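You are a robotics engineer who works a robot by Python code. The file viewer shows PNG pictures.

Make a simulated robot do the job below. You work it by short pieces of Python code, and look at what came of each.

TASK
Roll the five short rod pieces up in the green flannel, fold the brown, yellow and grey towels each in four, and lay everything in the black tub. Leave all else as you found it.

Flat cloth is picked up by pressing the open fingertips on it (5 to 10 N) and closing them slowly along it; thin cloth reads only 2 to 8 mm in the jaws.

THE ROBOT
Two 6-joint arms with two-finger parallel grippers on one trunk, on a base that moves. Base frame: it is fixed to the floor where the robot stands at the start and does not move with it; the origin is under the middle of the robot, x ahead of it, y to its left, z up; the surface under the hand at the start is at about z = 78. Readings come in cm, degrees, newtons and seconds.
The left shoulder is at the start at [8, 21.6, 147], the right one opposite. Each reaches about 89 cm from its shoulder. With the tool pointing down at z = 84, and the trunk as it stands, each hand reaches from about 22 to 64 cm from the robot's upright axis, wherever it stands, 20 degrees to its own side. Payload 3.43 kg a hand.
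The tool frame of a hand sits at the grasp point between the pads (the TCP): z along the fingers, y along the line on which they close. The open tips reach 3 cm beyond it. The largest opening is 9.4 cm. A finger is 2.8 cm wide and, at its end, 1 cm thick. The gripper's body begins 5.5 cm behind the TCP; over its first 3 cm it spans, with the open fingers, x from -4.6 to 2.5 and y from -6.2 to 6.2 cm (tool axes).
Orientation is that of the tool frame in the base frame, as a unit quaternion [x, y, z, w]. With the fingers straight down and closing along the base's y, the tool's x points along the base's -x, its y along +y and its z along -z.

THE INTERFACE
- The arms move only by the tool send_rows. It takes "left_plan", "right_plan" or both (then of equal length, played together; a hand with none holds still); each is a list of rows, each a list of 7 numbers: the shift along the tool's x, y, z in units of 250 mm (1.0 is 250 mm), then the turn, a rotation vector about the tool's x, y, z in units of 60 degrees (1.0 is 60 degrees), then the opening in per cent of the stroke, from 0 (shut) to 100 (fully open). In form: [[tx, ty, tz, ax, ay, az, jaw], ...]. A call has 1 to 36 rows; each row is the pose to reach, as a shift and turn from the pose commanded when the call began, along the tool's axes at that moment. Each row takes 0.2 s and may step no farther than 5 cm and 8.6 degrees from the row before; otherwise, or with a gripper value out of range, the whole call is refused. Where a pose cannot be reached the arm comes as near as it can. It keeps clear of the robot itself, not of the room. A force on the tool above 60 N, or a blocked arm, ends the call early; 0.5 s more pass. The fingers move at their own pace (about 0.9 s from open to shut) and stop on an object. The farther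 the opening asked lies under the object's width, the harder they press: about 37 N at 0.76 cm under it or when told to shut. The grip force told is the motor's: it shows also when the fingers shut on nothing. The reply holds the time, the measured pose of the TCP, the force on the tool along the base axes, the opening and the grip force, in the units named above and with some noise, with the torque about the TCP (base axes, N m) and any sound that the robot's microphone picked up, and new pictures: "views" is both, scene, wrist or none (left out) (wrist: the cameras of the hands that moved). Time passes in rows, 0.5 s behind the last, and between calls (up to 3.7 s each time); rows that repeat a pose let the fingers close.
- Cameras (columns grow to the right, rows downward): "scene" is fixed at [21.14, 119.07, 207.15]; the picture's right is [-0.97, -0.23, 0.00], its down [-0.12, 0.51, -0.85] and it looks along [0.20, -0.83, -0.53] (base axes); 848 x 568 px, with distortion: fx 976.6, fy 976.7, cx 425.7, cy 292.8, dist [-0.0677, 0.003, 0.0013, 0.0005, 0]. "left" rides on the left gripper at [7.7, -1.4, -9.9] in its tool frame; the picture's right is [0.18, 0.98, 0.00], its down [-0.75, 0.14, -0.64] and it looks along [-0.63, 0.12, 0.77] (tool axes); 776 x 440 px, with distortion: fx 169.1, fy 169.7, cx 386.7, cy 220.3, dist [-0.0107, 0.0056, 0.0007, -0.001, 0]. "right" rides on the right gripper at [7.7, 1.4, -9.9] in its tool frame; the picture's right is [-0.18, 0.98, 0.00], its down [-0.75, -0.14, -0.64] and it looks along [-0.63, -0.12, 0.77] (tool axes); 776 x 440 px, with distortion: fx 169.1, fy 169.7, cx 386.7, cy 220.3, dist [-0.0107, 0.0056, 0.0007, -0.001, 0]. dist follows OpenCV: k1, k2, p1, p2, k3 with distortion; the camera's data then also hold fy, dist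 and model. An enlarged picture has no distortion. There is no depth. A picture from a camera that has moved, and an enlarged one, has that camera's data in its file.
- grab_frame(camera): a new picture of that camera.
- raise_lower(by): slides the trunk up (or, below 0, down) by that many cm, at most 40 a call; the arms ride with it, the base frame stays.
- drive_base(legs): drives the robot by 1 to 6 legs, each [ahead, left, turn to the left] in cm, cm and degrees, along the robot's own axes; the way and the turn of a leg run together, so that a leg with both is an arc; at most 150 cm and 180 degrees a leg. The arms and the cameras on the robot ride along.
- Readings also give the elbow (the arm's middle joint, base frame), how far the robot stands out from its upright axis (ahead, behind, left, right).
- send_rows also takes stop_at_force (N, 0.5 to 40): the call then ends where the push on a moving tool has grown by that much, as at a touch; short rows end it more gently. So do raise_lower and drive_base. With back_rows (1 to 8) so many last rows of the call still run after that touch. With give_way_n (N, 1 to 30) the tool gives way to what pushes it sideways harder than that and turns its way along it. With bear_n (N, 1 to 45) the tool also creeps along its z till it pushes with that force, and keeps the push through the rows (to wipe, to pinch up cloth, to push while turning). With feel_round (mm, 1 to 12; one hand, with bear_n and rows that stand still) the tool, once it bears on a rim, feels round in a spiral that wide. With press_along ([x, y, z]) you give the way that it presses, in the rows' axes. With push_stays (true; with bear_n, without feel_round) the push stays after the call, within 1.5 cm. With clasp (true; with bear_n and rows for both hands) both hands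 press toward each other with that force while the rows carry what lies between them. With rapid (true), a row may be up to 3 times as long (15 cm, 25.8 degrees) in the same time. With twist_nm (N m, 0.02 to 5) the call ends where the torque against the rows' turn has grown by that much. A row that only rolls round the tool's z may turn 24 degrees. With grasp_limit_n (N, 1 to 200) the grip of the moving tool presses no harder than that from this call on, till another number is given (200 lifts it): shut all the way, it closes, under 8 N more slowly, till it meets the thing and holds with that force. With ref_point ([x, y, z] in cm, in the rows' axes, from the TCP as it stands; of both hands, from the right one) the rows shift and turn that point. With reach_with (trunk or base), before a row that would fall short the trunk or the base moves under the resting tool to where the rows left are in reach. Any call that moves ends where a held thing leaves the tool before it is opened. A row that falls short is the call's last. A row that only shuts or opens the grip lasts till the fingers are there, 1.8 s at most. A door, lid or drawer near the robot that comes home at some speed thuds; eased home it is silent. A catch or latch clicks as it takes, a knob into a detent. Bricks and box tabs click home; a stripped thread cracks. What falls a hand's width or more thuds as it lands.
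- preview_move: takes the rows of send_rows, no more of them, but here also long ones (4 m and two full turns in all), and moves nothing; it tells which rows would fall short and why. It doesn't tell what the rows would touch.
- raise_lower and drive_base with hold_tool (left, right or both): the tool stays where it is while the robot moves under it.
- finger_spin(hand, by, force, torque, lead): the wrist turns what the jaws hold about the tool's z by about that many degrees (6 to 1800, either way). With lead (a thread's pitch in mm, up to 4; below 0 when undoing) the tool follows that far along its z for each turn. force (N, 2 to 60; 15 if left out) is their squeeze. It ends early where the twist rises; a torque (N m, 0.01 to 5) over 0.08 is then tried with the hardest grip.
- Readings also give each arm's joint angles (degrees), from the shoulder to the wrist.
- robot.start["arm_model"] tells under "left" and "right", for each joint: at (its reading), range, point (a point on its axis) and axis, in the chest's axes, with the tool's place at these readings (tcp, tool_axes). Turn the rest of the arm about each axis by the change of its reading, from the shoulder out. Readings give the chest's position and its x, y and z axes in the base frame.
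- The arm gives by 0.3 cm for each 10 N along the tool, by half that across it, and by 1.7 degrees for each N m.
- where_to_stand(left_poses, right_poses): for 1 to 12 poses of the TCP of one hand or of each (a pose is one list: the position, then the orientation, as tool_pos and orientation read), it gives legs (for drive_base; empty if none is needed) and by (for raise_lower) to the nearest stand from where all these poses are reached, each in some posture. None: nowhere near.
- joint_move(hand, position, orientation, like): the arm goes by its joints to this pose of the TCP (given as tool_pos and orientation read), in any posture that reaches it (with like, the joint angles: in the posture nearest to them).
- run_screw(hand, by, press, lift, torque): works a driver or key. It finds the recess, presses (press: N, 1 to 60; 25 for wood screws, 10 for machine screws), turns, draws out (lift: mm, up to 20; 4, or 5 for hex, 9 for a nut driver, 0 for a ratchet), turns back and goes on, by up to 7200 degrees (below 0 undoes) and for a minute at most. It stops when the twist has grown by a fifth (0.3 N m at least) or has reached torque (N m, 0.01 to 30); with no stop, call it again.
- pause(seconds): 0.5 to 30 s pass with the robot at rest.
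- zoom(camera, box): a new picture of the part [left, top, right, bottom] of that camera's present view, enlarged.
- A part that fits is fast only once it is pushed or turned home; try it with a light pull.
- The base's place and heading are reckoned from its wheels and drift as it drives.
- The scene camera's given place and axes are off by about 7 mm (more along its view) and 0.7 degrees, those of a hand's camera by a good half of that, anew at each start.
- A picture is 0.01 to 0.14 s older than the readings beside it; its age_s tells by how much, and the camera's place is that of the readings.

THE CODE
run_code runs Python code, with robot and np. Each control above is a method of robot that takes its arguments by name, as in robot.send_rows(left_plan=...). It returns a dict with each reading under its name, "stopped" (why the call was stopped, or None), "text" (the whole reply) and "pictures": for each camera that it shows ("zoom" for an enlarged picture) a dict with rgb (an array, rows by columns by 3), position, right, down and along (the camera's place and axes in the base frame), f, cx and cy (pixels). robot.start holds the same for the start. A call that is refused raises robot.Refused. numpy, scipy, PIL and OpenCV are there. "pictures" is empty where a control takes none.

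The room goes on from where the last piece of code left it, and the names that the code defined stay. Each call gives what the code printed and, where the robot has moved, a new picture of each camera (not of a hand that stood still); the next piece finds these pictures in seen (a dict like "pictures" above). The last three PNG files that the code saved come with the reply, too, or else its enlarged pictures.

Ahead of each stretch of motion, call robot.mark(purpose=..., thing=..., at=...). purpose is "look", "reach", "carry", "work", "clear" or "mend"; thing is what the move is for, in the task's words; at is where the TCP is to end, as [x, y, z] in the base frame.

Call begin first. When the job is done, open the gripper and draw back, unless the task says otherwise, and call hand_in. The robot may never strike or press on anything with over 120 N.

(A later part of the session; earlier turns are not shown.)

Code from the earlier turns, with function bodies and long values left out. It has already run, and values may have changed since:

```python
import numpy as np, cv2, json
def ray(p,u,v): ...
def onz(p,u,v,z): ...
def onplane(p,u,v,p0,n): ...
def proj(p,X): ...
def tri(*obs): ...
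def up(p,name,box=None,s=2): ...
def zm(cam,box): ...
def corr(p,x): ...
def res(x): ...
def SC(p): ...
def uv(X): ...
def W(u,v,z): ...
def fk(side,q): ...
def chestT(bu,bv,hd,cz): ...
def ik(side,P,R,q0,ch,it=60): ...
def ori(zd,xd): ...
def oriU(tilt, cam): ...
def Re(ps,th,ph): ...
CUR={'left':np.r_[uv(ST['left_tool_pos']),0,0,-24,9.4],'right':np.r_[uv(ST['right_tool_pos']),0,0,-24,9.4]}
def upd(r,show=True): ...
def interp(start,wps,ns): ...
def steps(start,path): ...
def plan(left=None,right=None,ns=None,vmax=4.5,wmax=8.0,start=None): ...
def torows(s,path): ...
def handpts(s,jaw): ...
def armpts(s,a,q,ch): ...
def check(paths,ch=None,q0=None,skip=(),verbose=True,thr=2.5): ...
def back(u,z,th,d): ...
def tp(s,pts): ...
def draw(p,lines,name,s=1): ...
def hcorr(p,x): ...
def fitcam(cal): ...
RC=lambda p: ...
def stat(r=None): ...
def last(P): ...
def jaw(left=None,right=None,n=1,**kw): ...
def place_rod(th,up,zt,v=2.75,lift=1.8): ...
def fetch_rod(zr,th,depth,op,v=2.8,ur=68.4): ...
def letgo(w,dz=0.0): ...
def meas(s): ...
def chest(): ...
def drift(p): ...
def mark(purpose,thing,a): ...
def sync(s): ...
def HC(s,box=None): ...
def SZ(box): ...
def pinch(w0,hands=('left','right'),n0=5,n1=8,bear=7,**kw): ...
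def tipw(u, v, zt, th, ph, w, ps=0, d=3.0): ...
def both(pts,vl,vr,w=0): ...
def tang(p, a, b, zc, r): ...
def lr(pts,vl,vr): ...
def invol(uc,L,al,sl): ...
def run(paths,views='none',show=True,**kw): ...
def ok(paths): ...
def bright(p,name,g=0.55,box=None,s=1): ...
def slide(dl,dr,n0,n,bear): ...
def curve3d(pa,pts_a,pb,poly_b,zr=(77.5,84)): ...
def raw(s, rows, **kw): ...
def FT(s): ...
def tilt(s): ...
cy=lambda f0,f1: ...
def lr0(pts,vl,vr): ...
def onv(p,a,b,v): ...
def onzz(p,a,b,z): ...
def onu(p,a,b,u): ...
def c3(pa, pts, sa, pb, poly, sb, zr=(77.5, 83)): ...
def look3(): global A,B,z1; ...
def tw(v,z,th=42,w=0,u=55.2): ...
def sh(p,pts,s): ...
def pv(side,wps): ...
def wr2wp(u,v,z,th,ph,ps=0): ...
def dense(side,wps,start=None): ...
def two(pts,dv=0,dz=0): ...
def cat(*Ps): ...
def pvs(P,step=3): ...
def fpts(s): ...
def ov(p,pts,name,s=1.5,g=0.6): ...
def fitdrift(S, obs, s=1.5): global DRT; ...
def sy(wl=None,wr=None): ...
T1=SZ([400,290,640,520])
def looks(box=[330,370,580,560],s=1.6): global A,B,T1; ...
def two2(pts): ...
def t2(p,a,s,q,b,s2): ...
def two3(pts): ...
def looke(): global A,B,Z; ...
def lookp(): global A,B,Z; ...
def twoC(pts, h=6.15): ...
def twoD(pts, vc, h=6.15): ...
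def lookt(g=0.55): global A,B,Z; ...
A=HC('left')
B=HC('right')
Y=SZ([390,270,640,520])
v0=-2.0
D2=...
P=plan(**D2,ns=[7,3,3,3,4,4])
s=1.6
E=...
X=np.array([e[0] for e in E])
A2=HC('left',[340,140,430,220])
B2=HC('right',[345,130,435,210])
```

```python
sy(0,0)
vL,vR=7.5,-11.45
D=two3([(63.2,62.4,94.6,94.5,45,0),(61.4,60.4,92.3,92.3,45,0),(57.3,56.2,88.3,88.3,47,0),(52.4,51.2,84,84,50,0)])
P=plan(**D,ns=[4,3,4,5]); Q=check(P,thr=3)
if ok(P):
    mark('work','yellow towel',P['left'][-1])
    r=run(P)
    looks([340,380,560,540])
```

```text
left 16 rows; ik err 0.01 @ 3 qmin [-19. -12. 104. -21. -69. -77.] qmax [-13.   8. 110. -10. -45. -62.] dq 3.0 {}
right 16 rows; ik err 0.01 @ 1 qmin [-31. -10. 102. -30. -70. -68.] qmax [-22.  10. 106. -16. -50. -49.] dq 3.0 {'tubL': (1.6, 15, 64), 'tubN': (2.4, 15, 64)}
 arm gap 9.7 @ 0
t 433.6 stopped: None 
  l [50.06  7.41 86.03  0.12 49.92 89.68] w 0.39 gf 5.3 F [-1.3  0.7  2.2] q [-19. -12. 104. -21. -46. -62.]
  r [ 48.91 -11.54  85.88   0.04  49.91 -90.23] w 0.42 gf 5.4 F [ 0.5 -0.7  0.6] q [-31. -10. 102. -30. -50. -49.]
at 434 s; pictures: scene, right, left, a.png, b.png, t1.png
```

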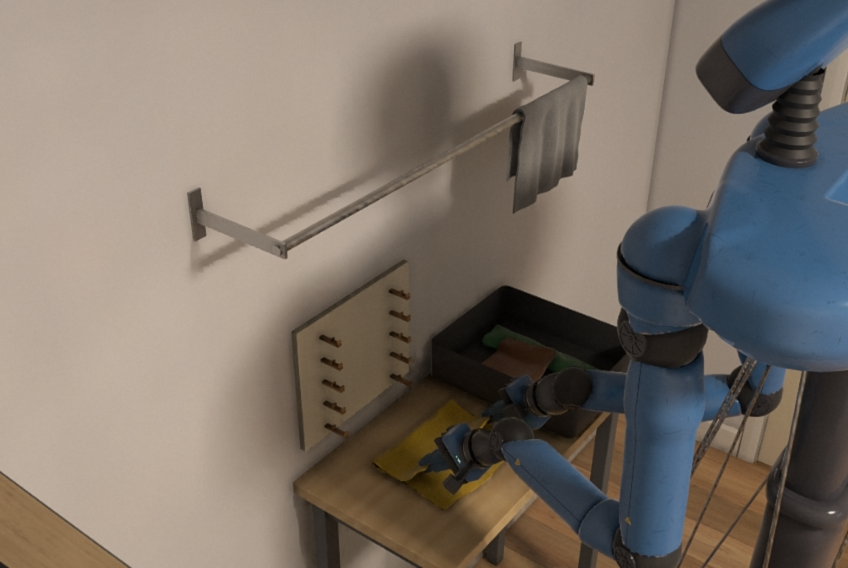

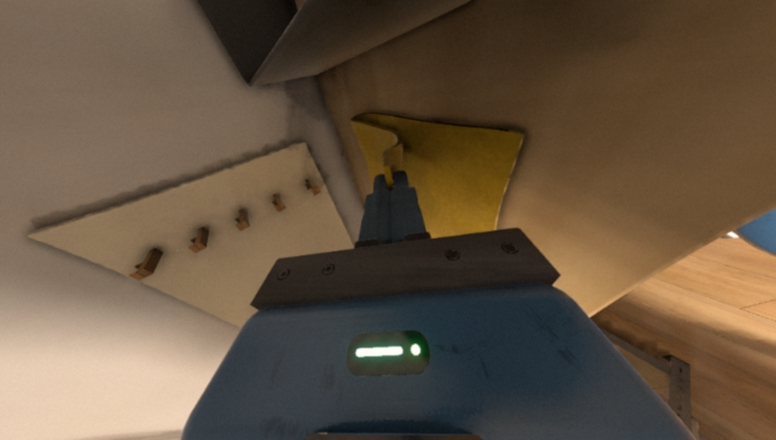

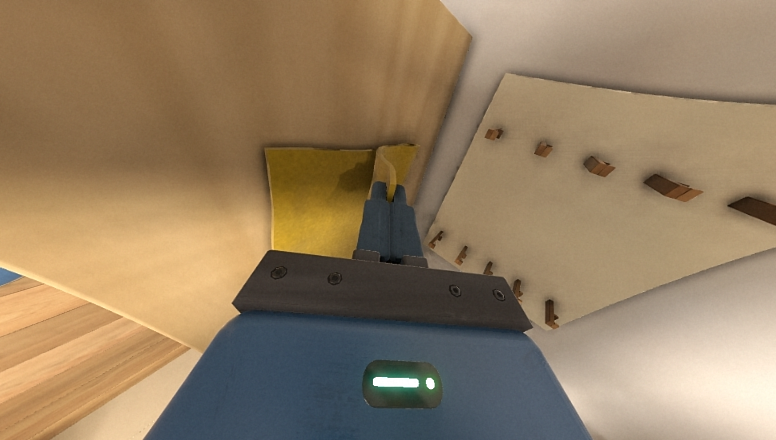

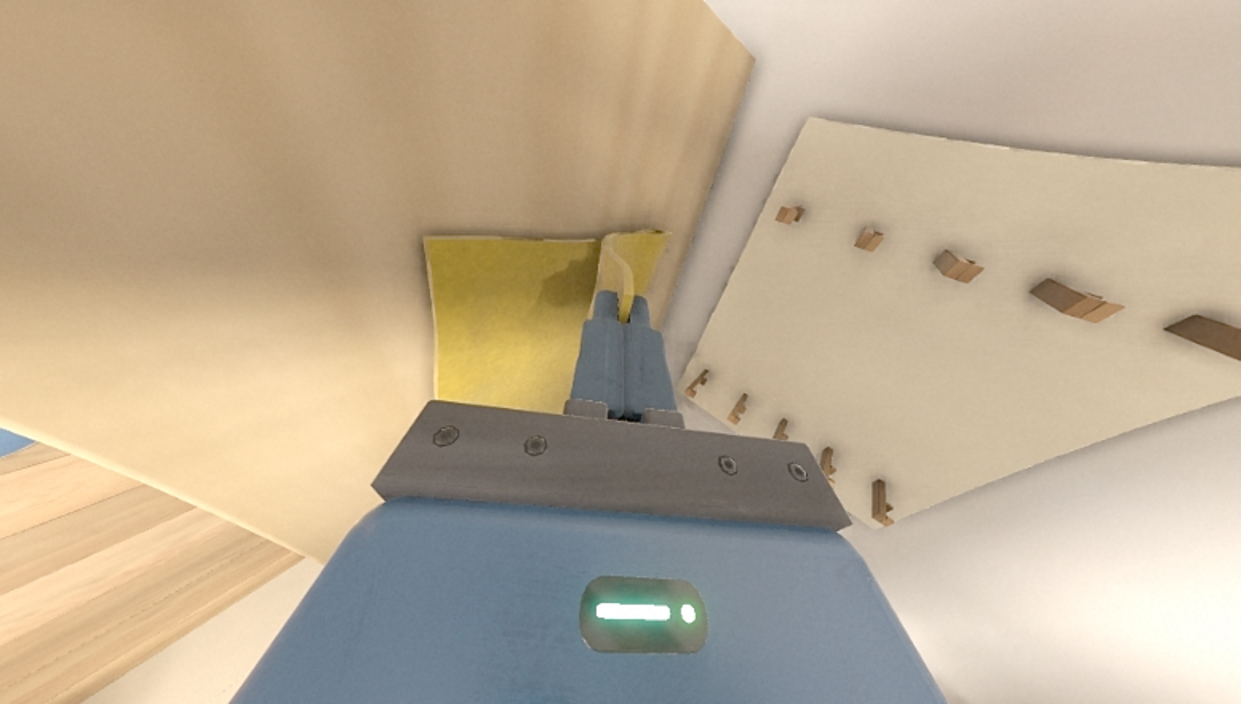

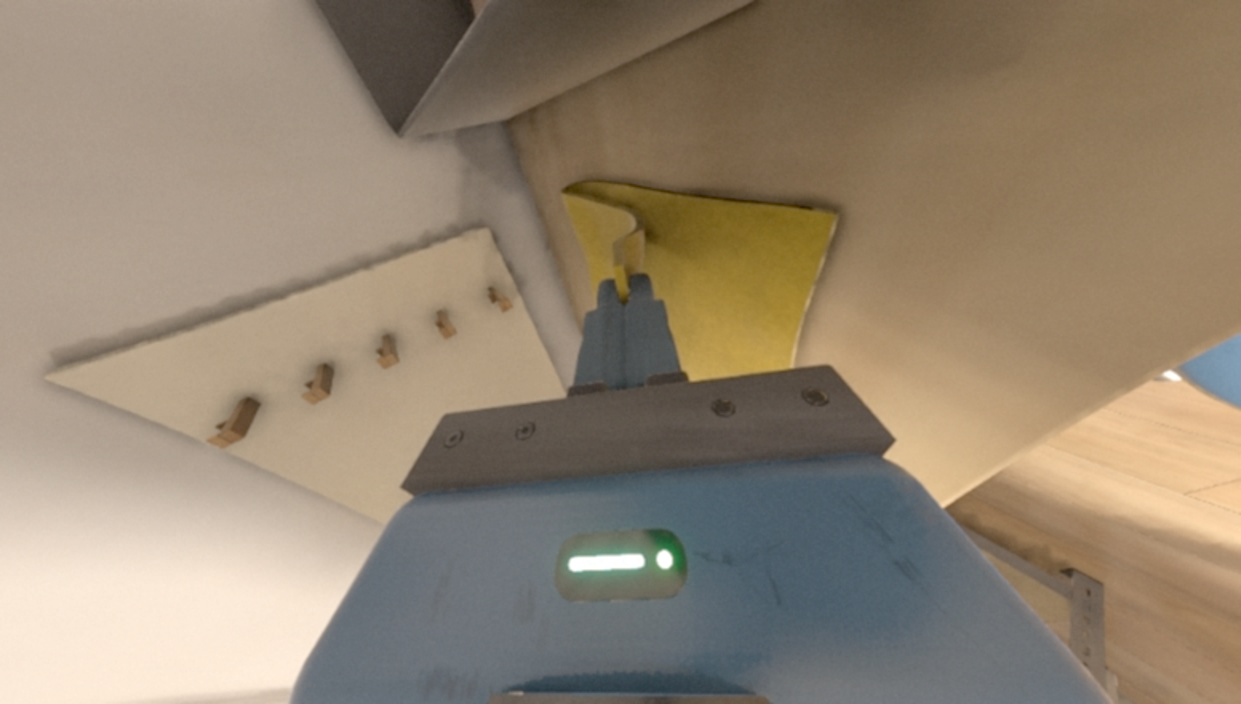

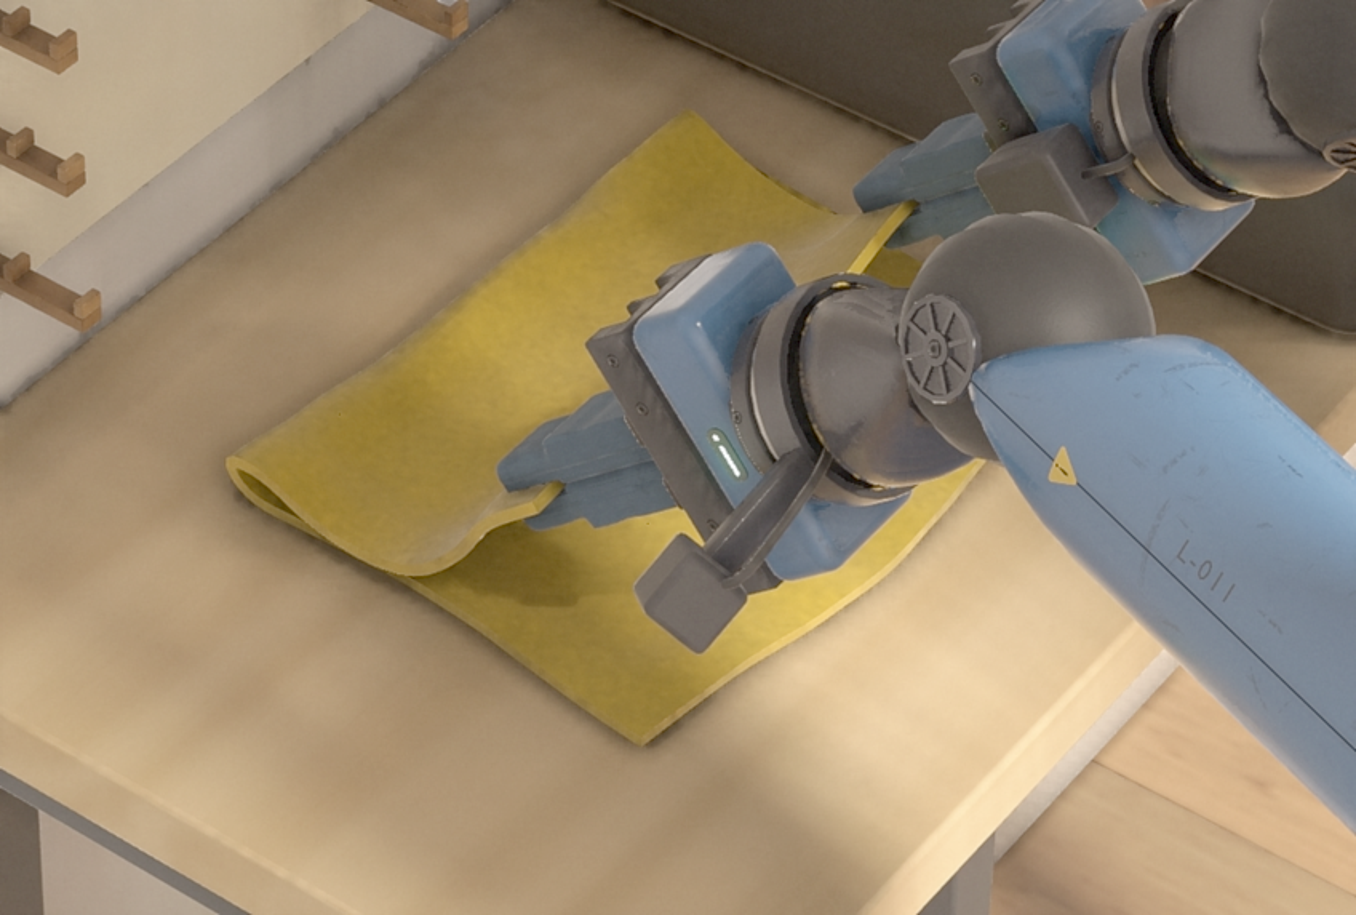

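```python
print(handpts('right',0)[62:].round(1))
s=1.6
E=c3(T1,[(232,462),(250,475),(290,510),(350,548),(415,570),(455,558),(490,522),(530,507)],s,A,[(668,233),(640,232),(612,234),(604,240),(612,250),(626,262),(629,275),(629,292)],s,zr=(77.5,88))
for e in E: print(e)
X=np.array([e[0] for e in E]); print(np.cumsum(np.linalg.norm(np.diff(X,axis=0),axis=1)).round(1))
print('near L',onzz(T1,642/s,740/s,78.5).round(2),onzz(A,425/s,237/s,78.4).round(2),'near R',onzz(B,837/s,212/s,78.4).round(2))
print('fold R',t2(T1,(692,112),s,B,(563,192),s),'fold L',t2(T1,(229,462),s,A,(670,233),s))
for th,ps,vr in [(50,0,-11.45),(42,0,-11.45),(36,0,-11.45),(42,-6,-11.3),(45,-8,-11.3)]:
    D=dict(left=[tipw(48.9,vL,81.3,50,90,0),tipw(47.6,vL,80.3,50,90,0),tipw(44.6,vL,80.3,50,90,1.3)],right=[tipw(47.7,vr,81.3,th,-90,0,ps),tipw(46.2,vr,80.3,th,-90,0,ps),tipw(43.2,vr,80.3,th,-90,1.3,ps)])
    P=plan(**D,ns=[4,3,4]); print(th,ps); check(P,thr=3)
```

```text
[[ -4.6   2.5  -6.5   0. ]
 [ -4.6   2.5 -11.5   0. ]
 [  7.7   1.4 -10.5   2.3]
 [  0.    0.  -14.5   4.3]
 [  0.    0.  -20.5   4.6]]
(array([64.02,  9.01, 79.51]), np.float64(0.1))
(array([63.14,  9.11, 79.48]), np.float64(0.0))
(array([61.37,  9.14, 78.91]), np.float64(0.0))
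(array([58.62,  9.33, 78.88]), np.float64(0.0))
(array([55.32, 10.  , 80.26]), np.float64(0.0))
(array([53.66, 10.  , 81.73]), np.float64(0.0))
(array([52.17, 10.08, 84.19]), np.float64(0.1))
(array([50.71,  9.89, 85.51]), np.float64(0.1))
[ 0.9  2.7  5.5  9.1 11.4 14.2 16.2]
near L [45.81 10.26 78.5 ] [45.8  10.31 78.4 ] near R [ 44.62 -14.51  78.4 ]
fold R (array([ 62.35, -15.42,  80.13]), [0.03, 0.03]) fold L (array([64.05,  9.1 , 79.63]), [0.05, 0.05])
50 0
left 11 rows; ik err 0.01 @ 4 qmin [-26. -22. 102. -32. -45. -61.] qmax [-20. -13. 105. -22. -40. -47.] dq 2.0 {'table': (1.0, 10, 31)}
right 11 rows; ik err 0.01 @ 4 qmin [-41. -19. 100. -41. -50. -48.] qmax [-31. -10. 103. -31. -48. -31.] dq 3.0 {'table': (1.0, 10, 1), 'tubL': (-0.5, 3, 64), 'tubN': (-0.6, 3, 64)}
 arm gap 9.8 @ 0
42 0
left 11 rows; ik err 0.01 @ 4 qmin [-26. -22. 102. -32. -45. -61.] qmax [-20. -13. 105. -22. -40. -47.] dq 2.0 {'table': (1.0, 10, 31)}
right 11 rows; ik err 0.01 @ 4 qmin [-38. -17. 102. -29. -57. -51.] qmax [-31. -10. 105. -25. -51. -43.] dq 2.0 {'table': (1.2, 10, 1), 'tubL': (-0.1, 6, 64), 'tubN': (-0.2, 6, 64)}
 arm gap 9.8 @ 0
36 0
left 11 rows; ik err 0.01 @ 4 qmin [-26. -22. 102. -32. -45. -61.] qmax [-20. -13. 105. -22. -40. -47.] dq 2.0 {'table': (1.0, 10, 31)}
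right 11 rows; ik err 0.01 @ 4 qmin [-35. -15. 102. -28. -63. -56.] qmax [-30.  -9. 107. -19. -53. -50.] dq 5.0 {'table': (1.3, 10, 1), 'tubL': (0.5, 6, 64), 'tubN': (0.5, 6, 64)}
 arm gap 9.8 @ 0
42 -6
left 11 rows; ik err 0.01 @ 4 qmin [-26. -22. 102. -32. -45. -61.] qmax [-20. -13. 105. -22. -40. -47.] dq 2.0 {'table': (1.0, 10, 31)}
right 11 rows; ik err 0.01 @ 4 qmin [-41. -15. 101. -34. -62. -48.] qmax [-31.  -9. 104. -30. -52. -34.] dq 4.0 {'table': (1.2, 10, 1), 'tubL': (1.0, 5, 64), 'tubN': (0.9, 5, 64)}
 arm gap 8.1 @ 7
45 -8
left 11 rows; ik err 0.01 @ 4 qmin [-26. -22. 102. -32. -45. -61.] qmax [-20. -13. 105. -22. -40. -47.] dq 2.0 {'table': (1.0, 10, 31)}
right 11 rows; ik err 0.01 @ 4 qmin [-43. -15.  99. -39. -61. -47.] qmax [-32. -10. 103. -31. -52. -28.] dq 5.0 {'table': (1.1, 10, 1), 'tubL': (1.4, 4, 64), 'tubN': (1.3, 4, 64)}
 arm gap 7.4 @ 7
at 434 s; pictures: none, as the robot has not moved
```

```python
sy(0,0)
D=dict(left=[tipw(49.2,vL+0.1,81.5,48,90,0),tipw(47.4,vL+0.15,80.3,46,90,0)],right=[tipw(48.0,-11.5,81.5,43,-90,0,-7),tipw(46.1,-11.55,80.3,41,-90,0,-8)])
P=plan(**D,ns=[4,4]); check(P,thr=3)
if ok(P):
    r=run(P); looks([350,390,540,530])
```

```text
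left 8 rows; ik err 0.01 @ 3 qmin [-22. -17. 103. -23. -45. -61.] qmax [-20. -13. 104. -21. -44. -58.] dq 1.0 {'table': (1.6, 7, 31)}
right 8 rows; ik err 0.01 @ 4 qmin [-37. -11. 101. -32. -62. -48.] qmax [-31. -10. 102. -31. -52. -37.] dq 3.0 {'table': (1.6, 7, 1), 'tubL': (1.2, 4, 64), 'tubN': (1.2, 5, 64)}
 arm gap 7.9 @ 7
t 435.7 stopped: None 
  l [45.26  7.62 82.35  0.29 46.15 90.56] w 0.39 gf 5.3 F [-0.3 -0.8  2. ] q [-22. -17. 104. -23. -45. -58.]
  r [ 44.15 -11.29  82.54  -7.69  41.33 -89.59] w 0.42 gf 5.5 F [ 1.  -1.2 -0.4] q [-37. -11. 101. -32. -62. -37.]
at 436 s; pictures: scene, right, left, a.png, b.png, t1.png
```

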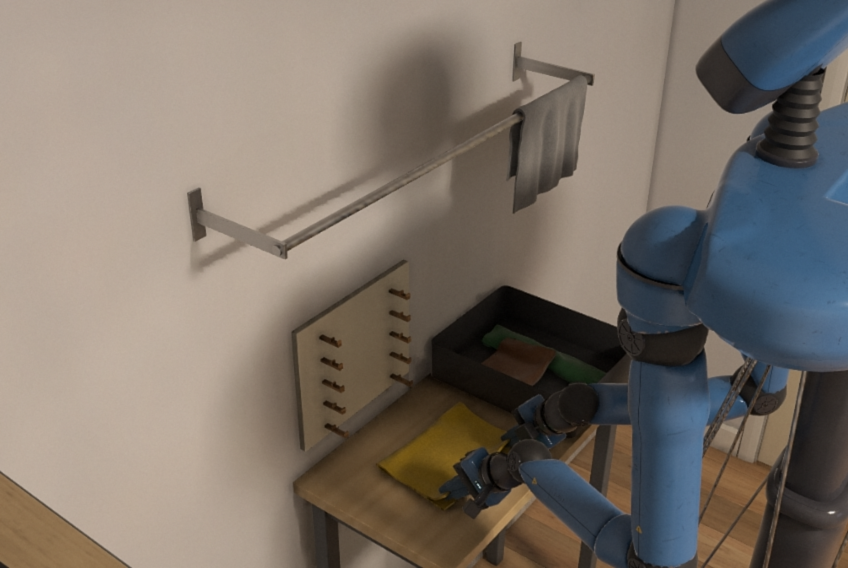

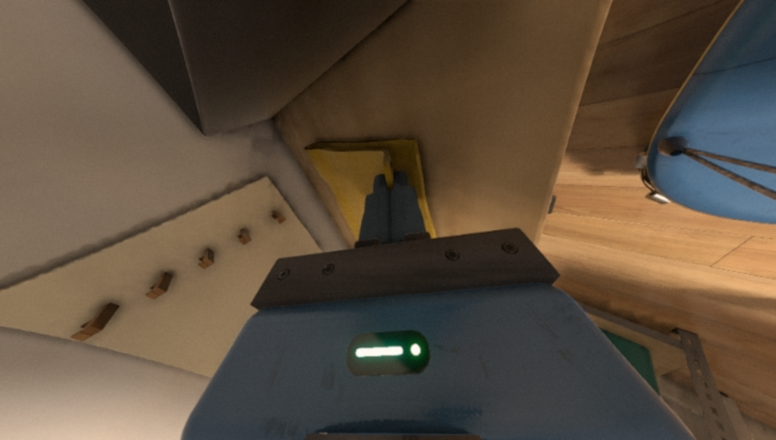

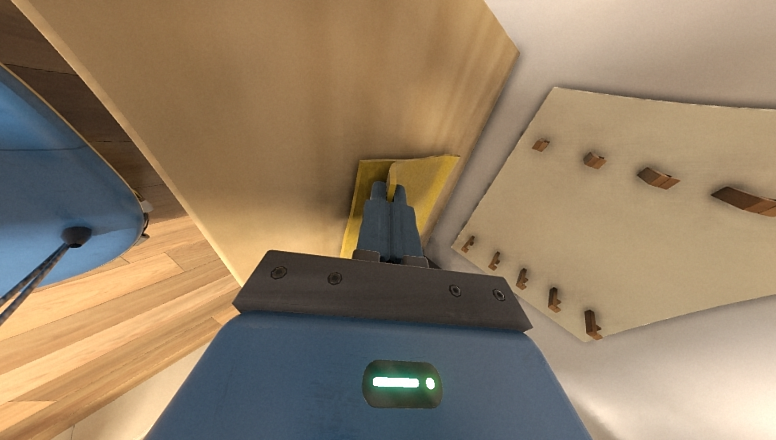

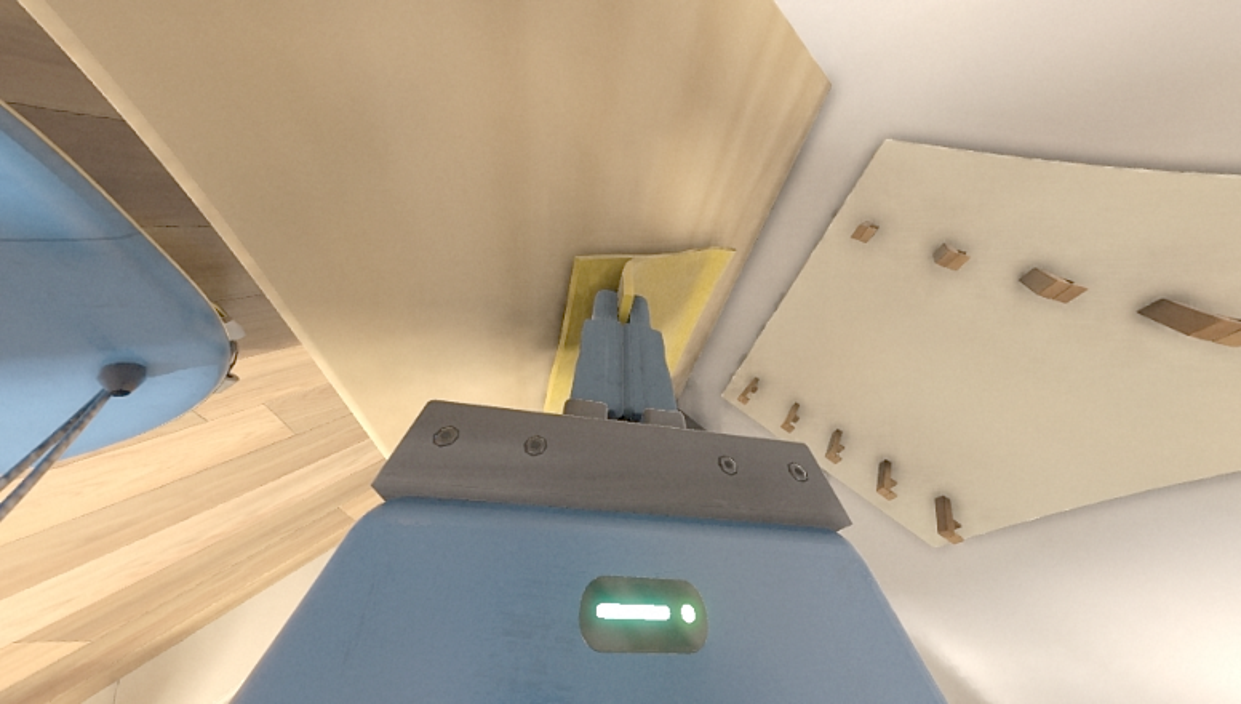

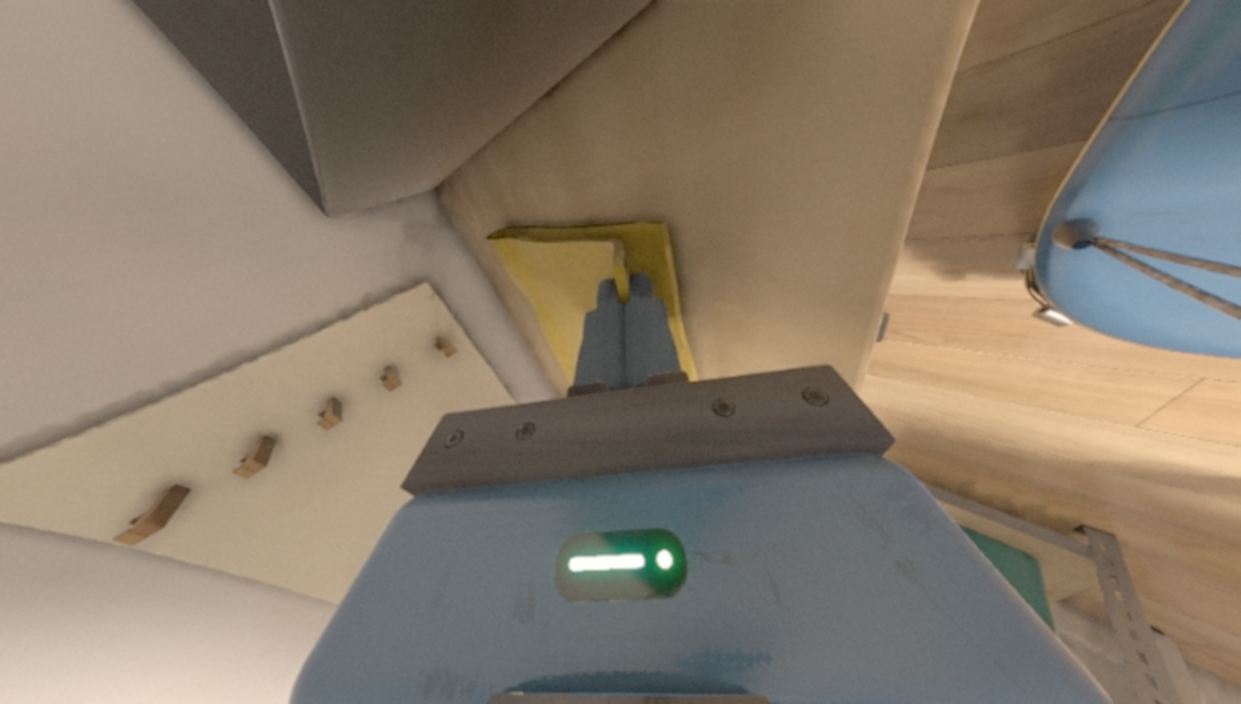

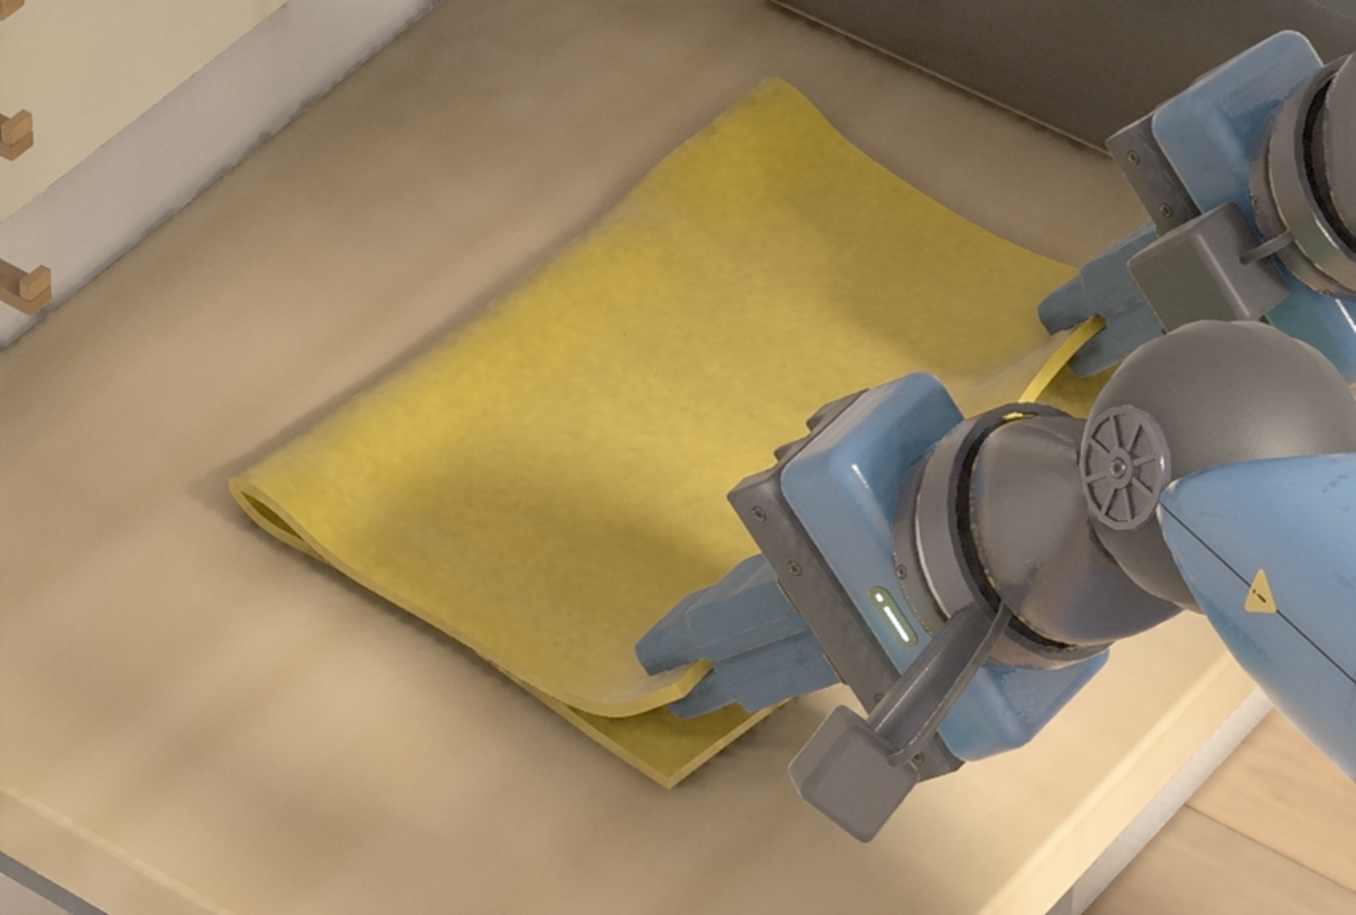

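```python
sy(0.4,0.4)
L=[tipw(47.4,7.65,80.3,46,90,1.5),tipw(47.2,7.65,80.3,46,90,1.6),tipw(44.2,7.65,80.5,46,90,1.6),tipw(44.5,11,84,35,90,3),tipw(49.5,14.5,85.5,12,90,5.2)]
R=[tipw(46.1,-11.55,80.3,41,-90,1.5,-8),tipw(45.9,-11.5,80.3,41,-90,1.6,-8),tipw(42.9,-11.1,80.5,41,-90,1.6,-8),tipw(44,-8.5,84.5,28,-68,4,-5),tipw(53.3,-2.6,82.0,0,0,9.4)]
P=plan(left=L,right=R,ns=[2,2,4,4,9]); check(P,thr=3)
if ok(P):
    mark('clear','yellow towel',P['right'][-1])
    r=run(P); looks([350,390,540,530])
```

```text
left 24 rows; ik err 0.01 @ 4 qmin [-25. -22. 104. -26. -96. -87.] qmax [ -3.   2. 117.  -1. -45. -53.] dq 7.0 {'table': (1.0, 1, 31)}
right 24 rows; ik err 0.01 @ 4 qmin [-42. -14.  68. -34. -94. -37.] qmax [-28.  26. 110.   0. -62.  28.] dq 6.0 {'table': (1.1, 2, 1), 'tubL': (1.4, 1, 64), 'tubN': (1.2, 0, 64)}
 arm gap 6.5 @ 23
t 441.3 stopped: None 
  l [48.94 14.59 88.41 -1.05 11.96 89.02] w 5.28 gf 0.1 F [-0.3 -1.3  1.5] q [ -3.   3. 106.  -0. -96. -87.]
  r [53.36 -2.52 84.96 -0.   -0.    0.  ] w 9.41 gf 0.1 F [ 0.   0.4 -2.9] q [-28.  26.  67.  -0. -94.  28.]
at 441 s; pictures: scene, right, left, a.png, b.png, t1.png
```

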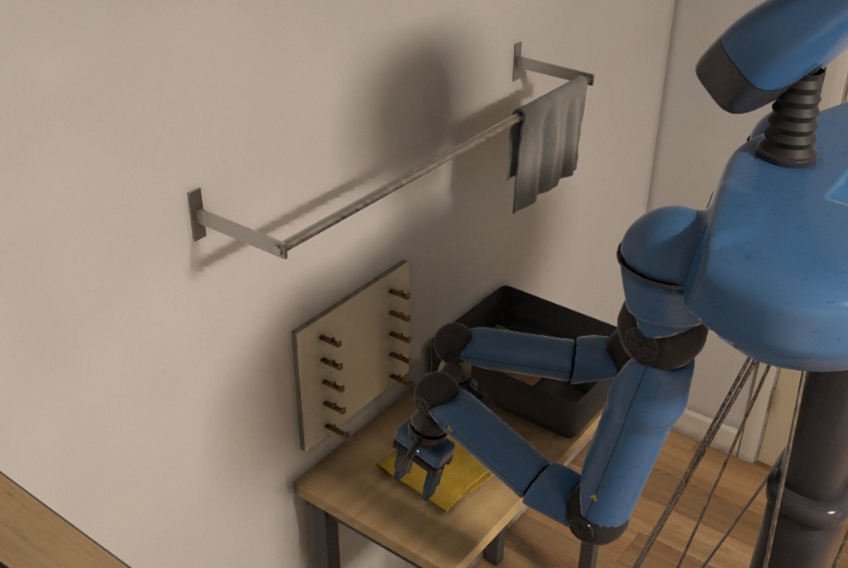

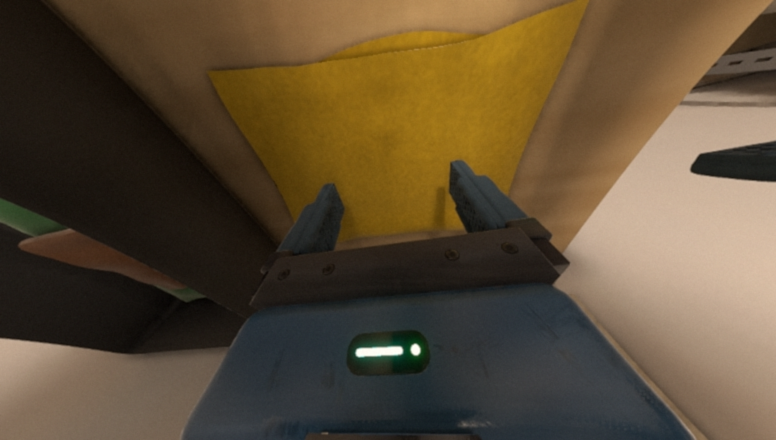

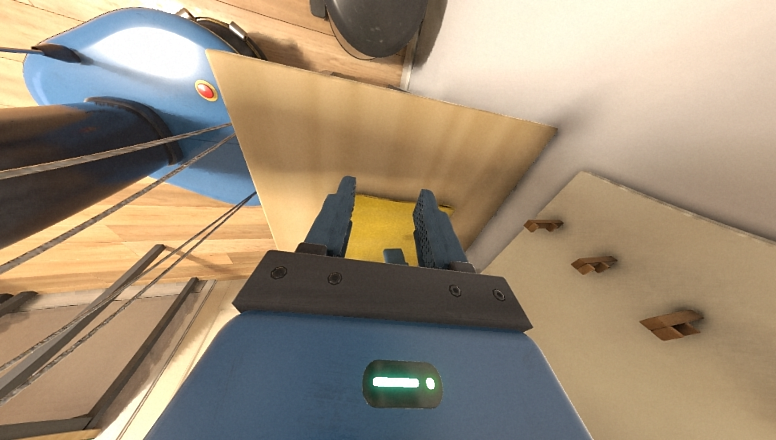

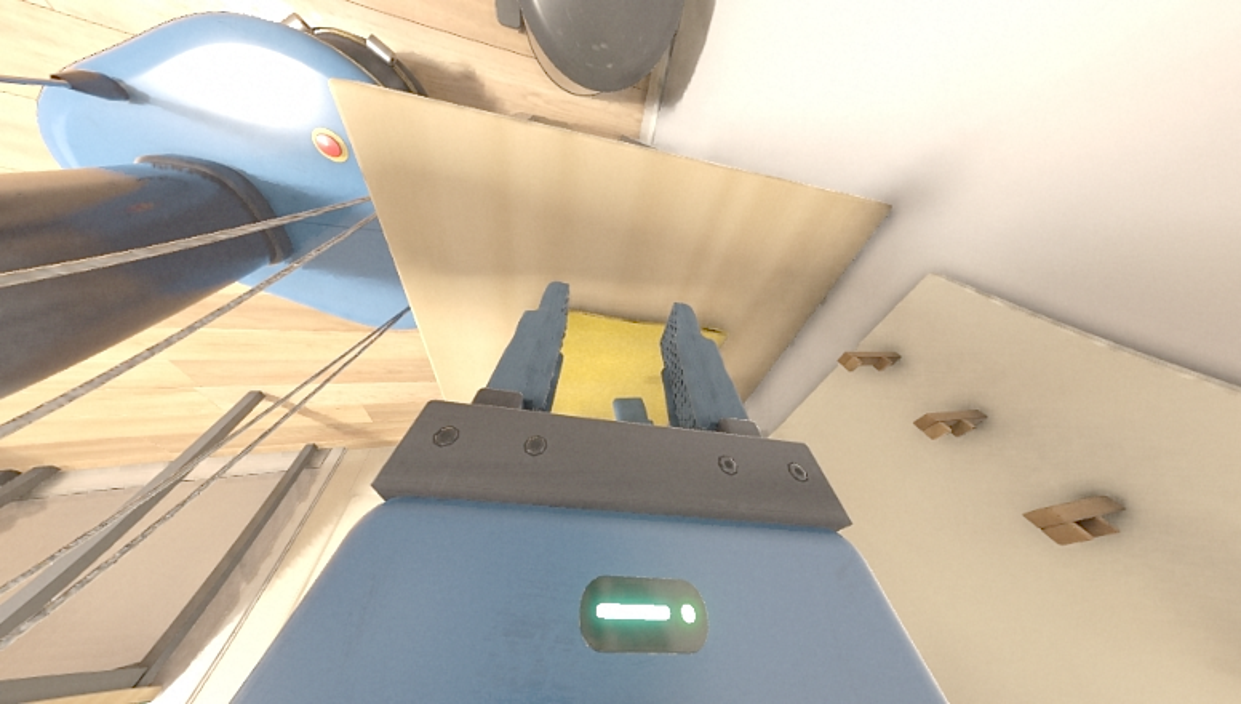

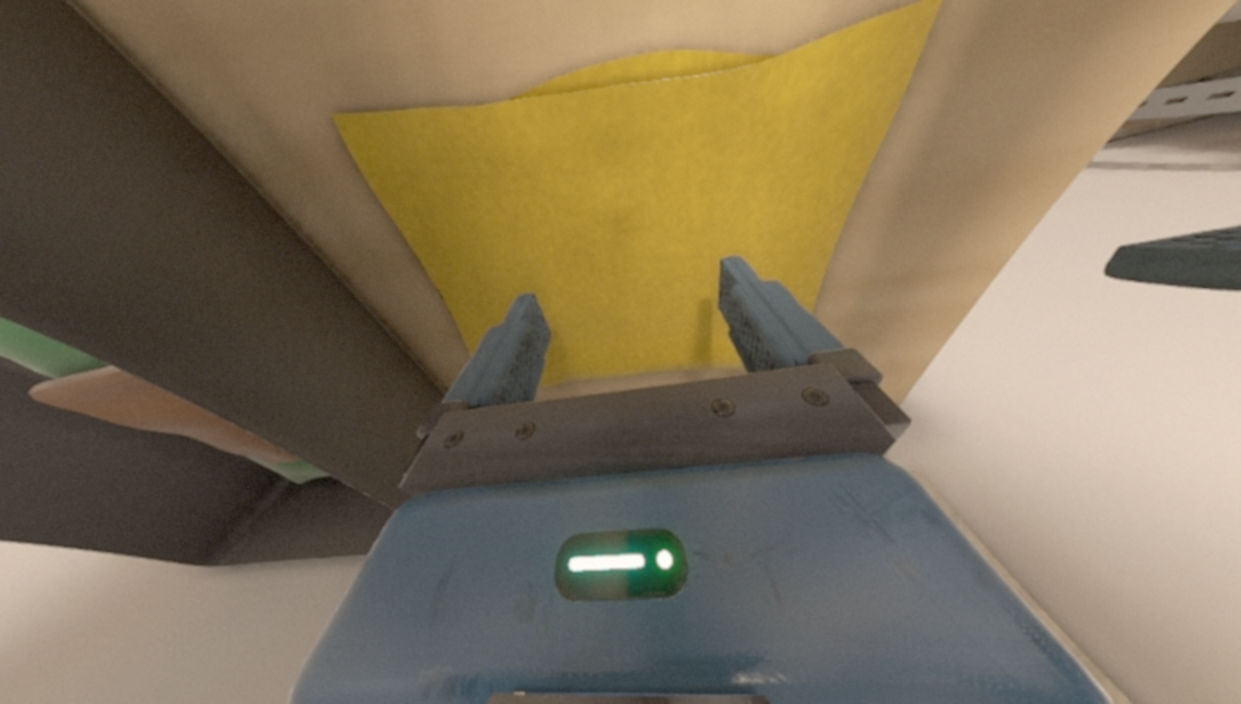

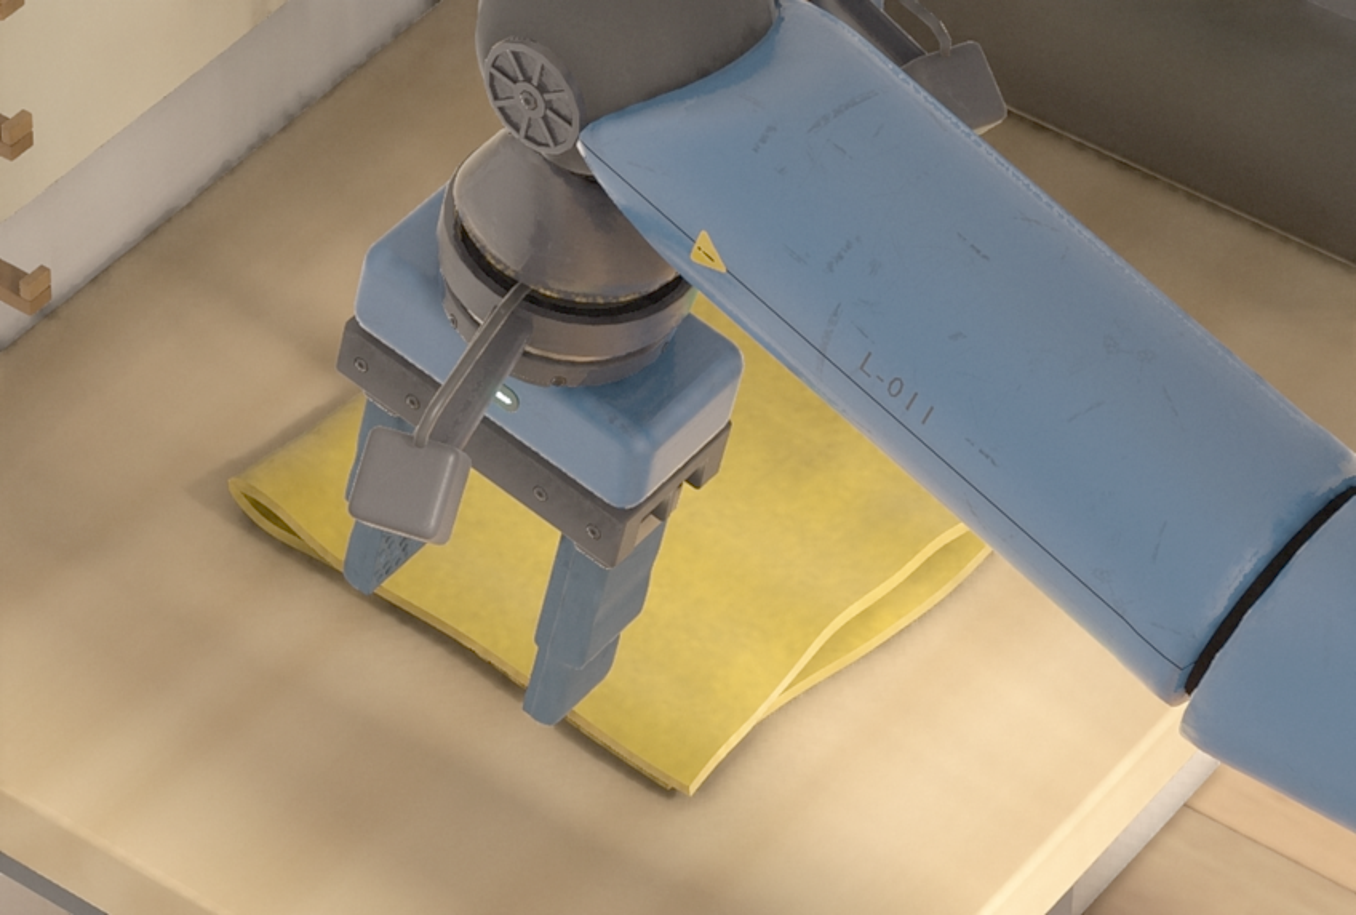

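```python
s=1.6
print('top L',onzz(T1,690/s,788/s,79.0).round(2),'top R',onzz(B,334/s,115/s,78.9).round(2),'mid top',onzz(B,670/s,80/s,79.0).round(2),'mid bot',onzz(B,680/s,50/s,78.5).round(2),'fold L',onzz(T1,230/s,485/s,79.7).round(2))
sy(5.2,9.4)
P=plan(right=[tipw(53.4,-2.6,79.9,0,0,9.4),tipw(53.4,-2.6,78.6,0,0,9.4)],ns=[3,5])
mark('work','yellow towel',P['right'][-1])
r=run(P,stop_at_force=5)
```

```text
top L [44.91 10.53 79.  ] top R [ 43.65 -14.06  78.9 ] mid top [45.29  0.61 79.  ] mid bot [44.47  1.15 78.5 ] fold L [62.59  9.36 79.7 ]
t 443.8 stopped: stopped in row 8 (right hand): the force on the tool changed by as much as was asked; the commanded pose now lies on the row's line, as far along as the tool got 
  l [48.91 14.59 88.42 -1.53 11.96 88.55] w 5.28 gf 0.0 F [-0.3 -1.3  1.6] q [ -3.   3. 106.  -0. -96. -87.]
  r [53.41 -2.64 81.86  0.01  0.09  0.1 ] w 9.41 gf 0.1 F [-0.5 -1.5  1.4] q [-28.  27.  61.   0. -88.  28.]
at 444 s; pictures: scene, right
```

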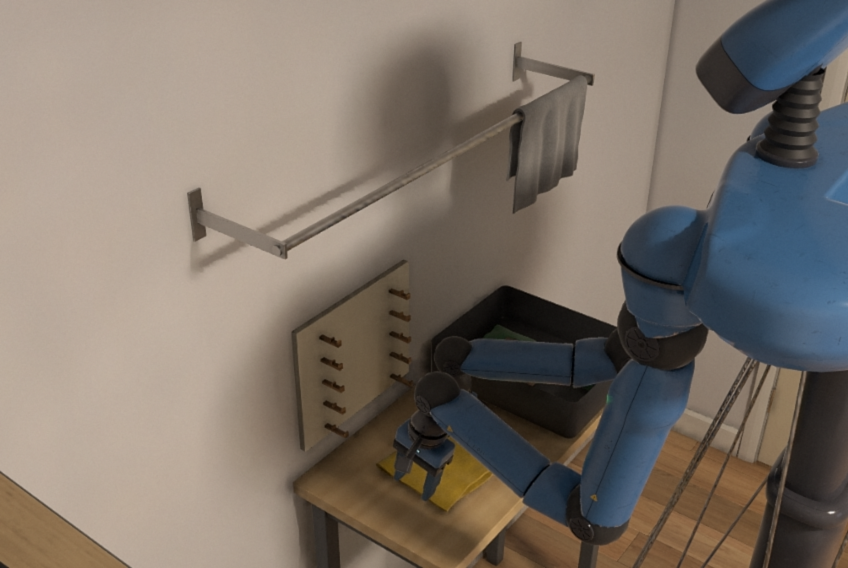

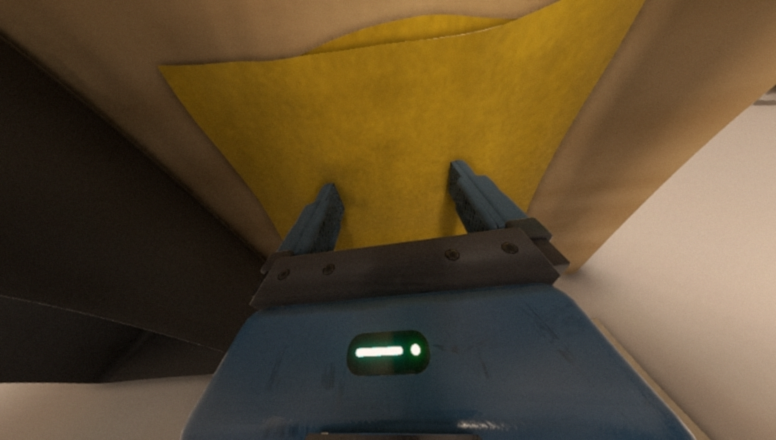

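```python
sy(5.2,9.4)
z0=CUR['right'][2]
P=plan(right=[[53.4,-2.6,z0,0,0,0,9.4],[53.2,-2.2,z0,0,0,-93.3,9.4]],ns=[2,20]); check(P,thr=0)
if ok(P):
    r=run(P,bear_n=6); looks([350,390,540,530])
```

```text
right 22 rows; ik err 0.0 @ 11 qmin [-28.  27.  61.  -0. -88. -65.] qmax [-28.  27.  61.   0. -87.  28.] dq 7.0 {}
 arm gap 6.5 @ 10
t 448.6 stopped: None 
  l [48.88 14.58 88.44 -1.59 11.96 88.49] w 5.28 gf 0.0 F [-0.2 -1.4  1.5] q [ -3.   3. 106.  -0. -96. -87.]
  r [ 53.23  -2.16  81.67  -0.01  -0.1  -93.05] w 9.41 gf 0.0 F [-0.7 -1.2  7.1] q [-28.  27.  60.   0. -87. -65.]
at 449 s; pictures: scene, right, a.png, b.png, t1.png
```

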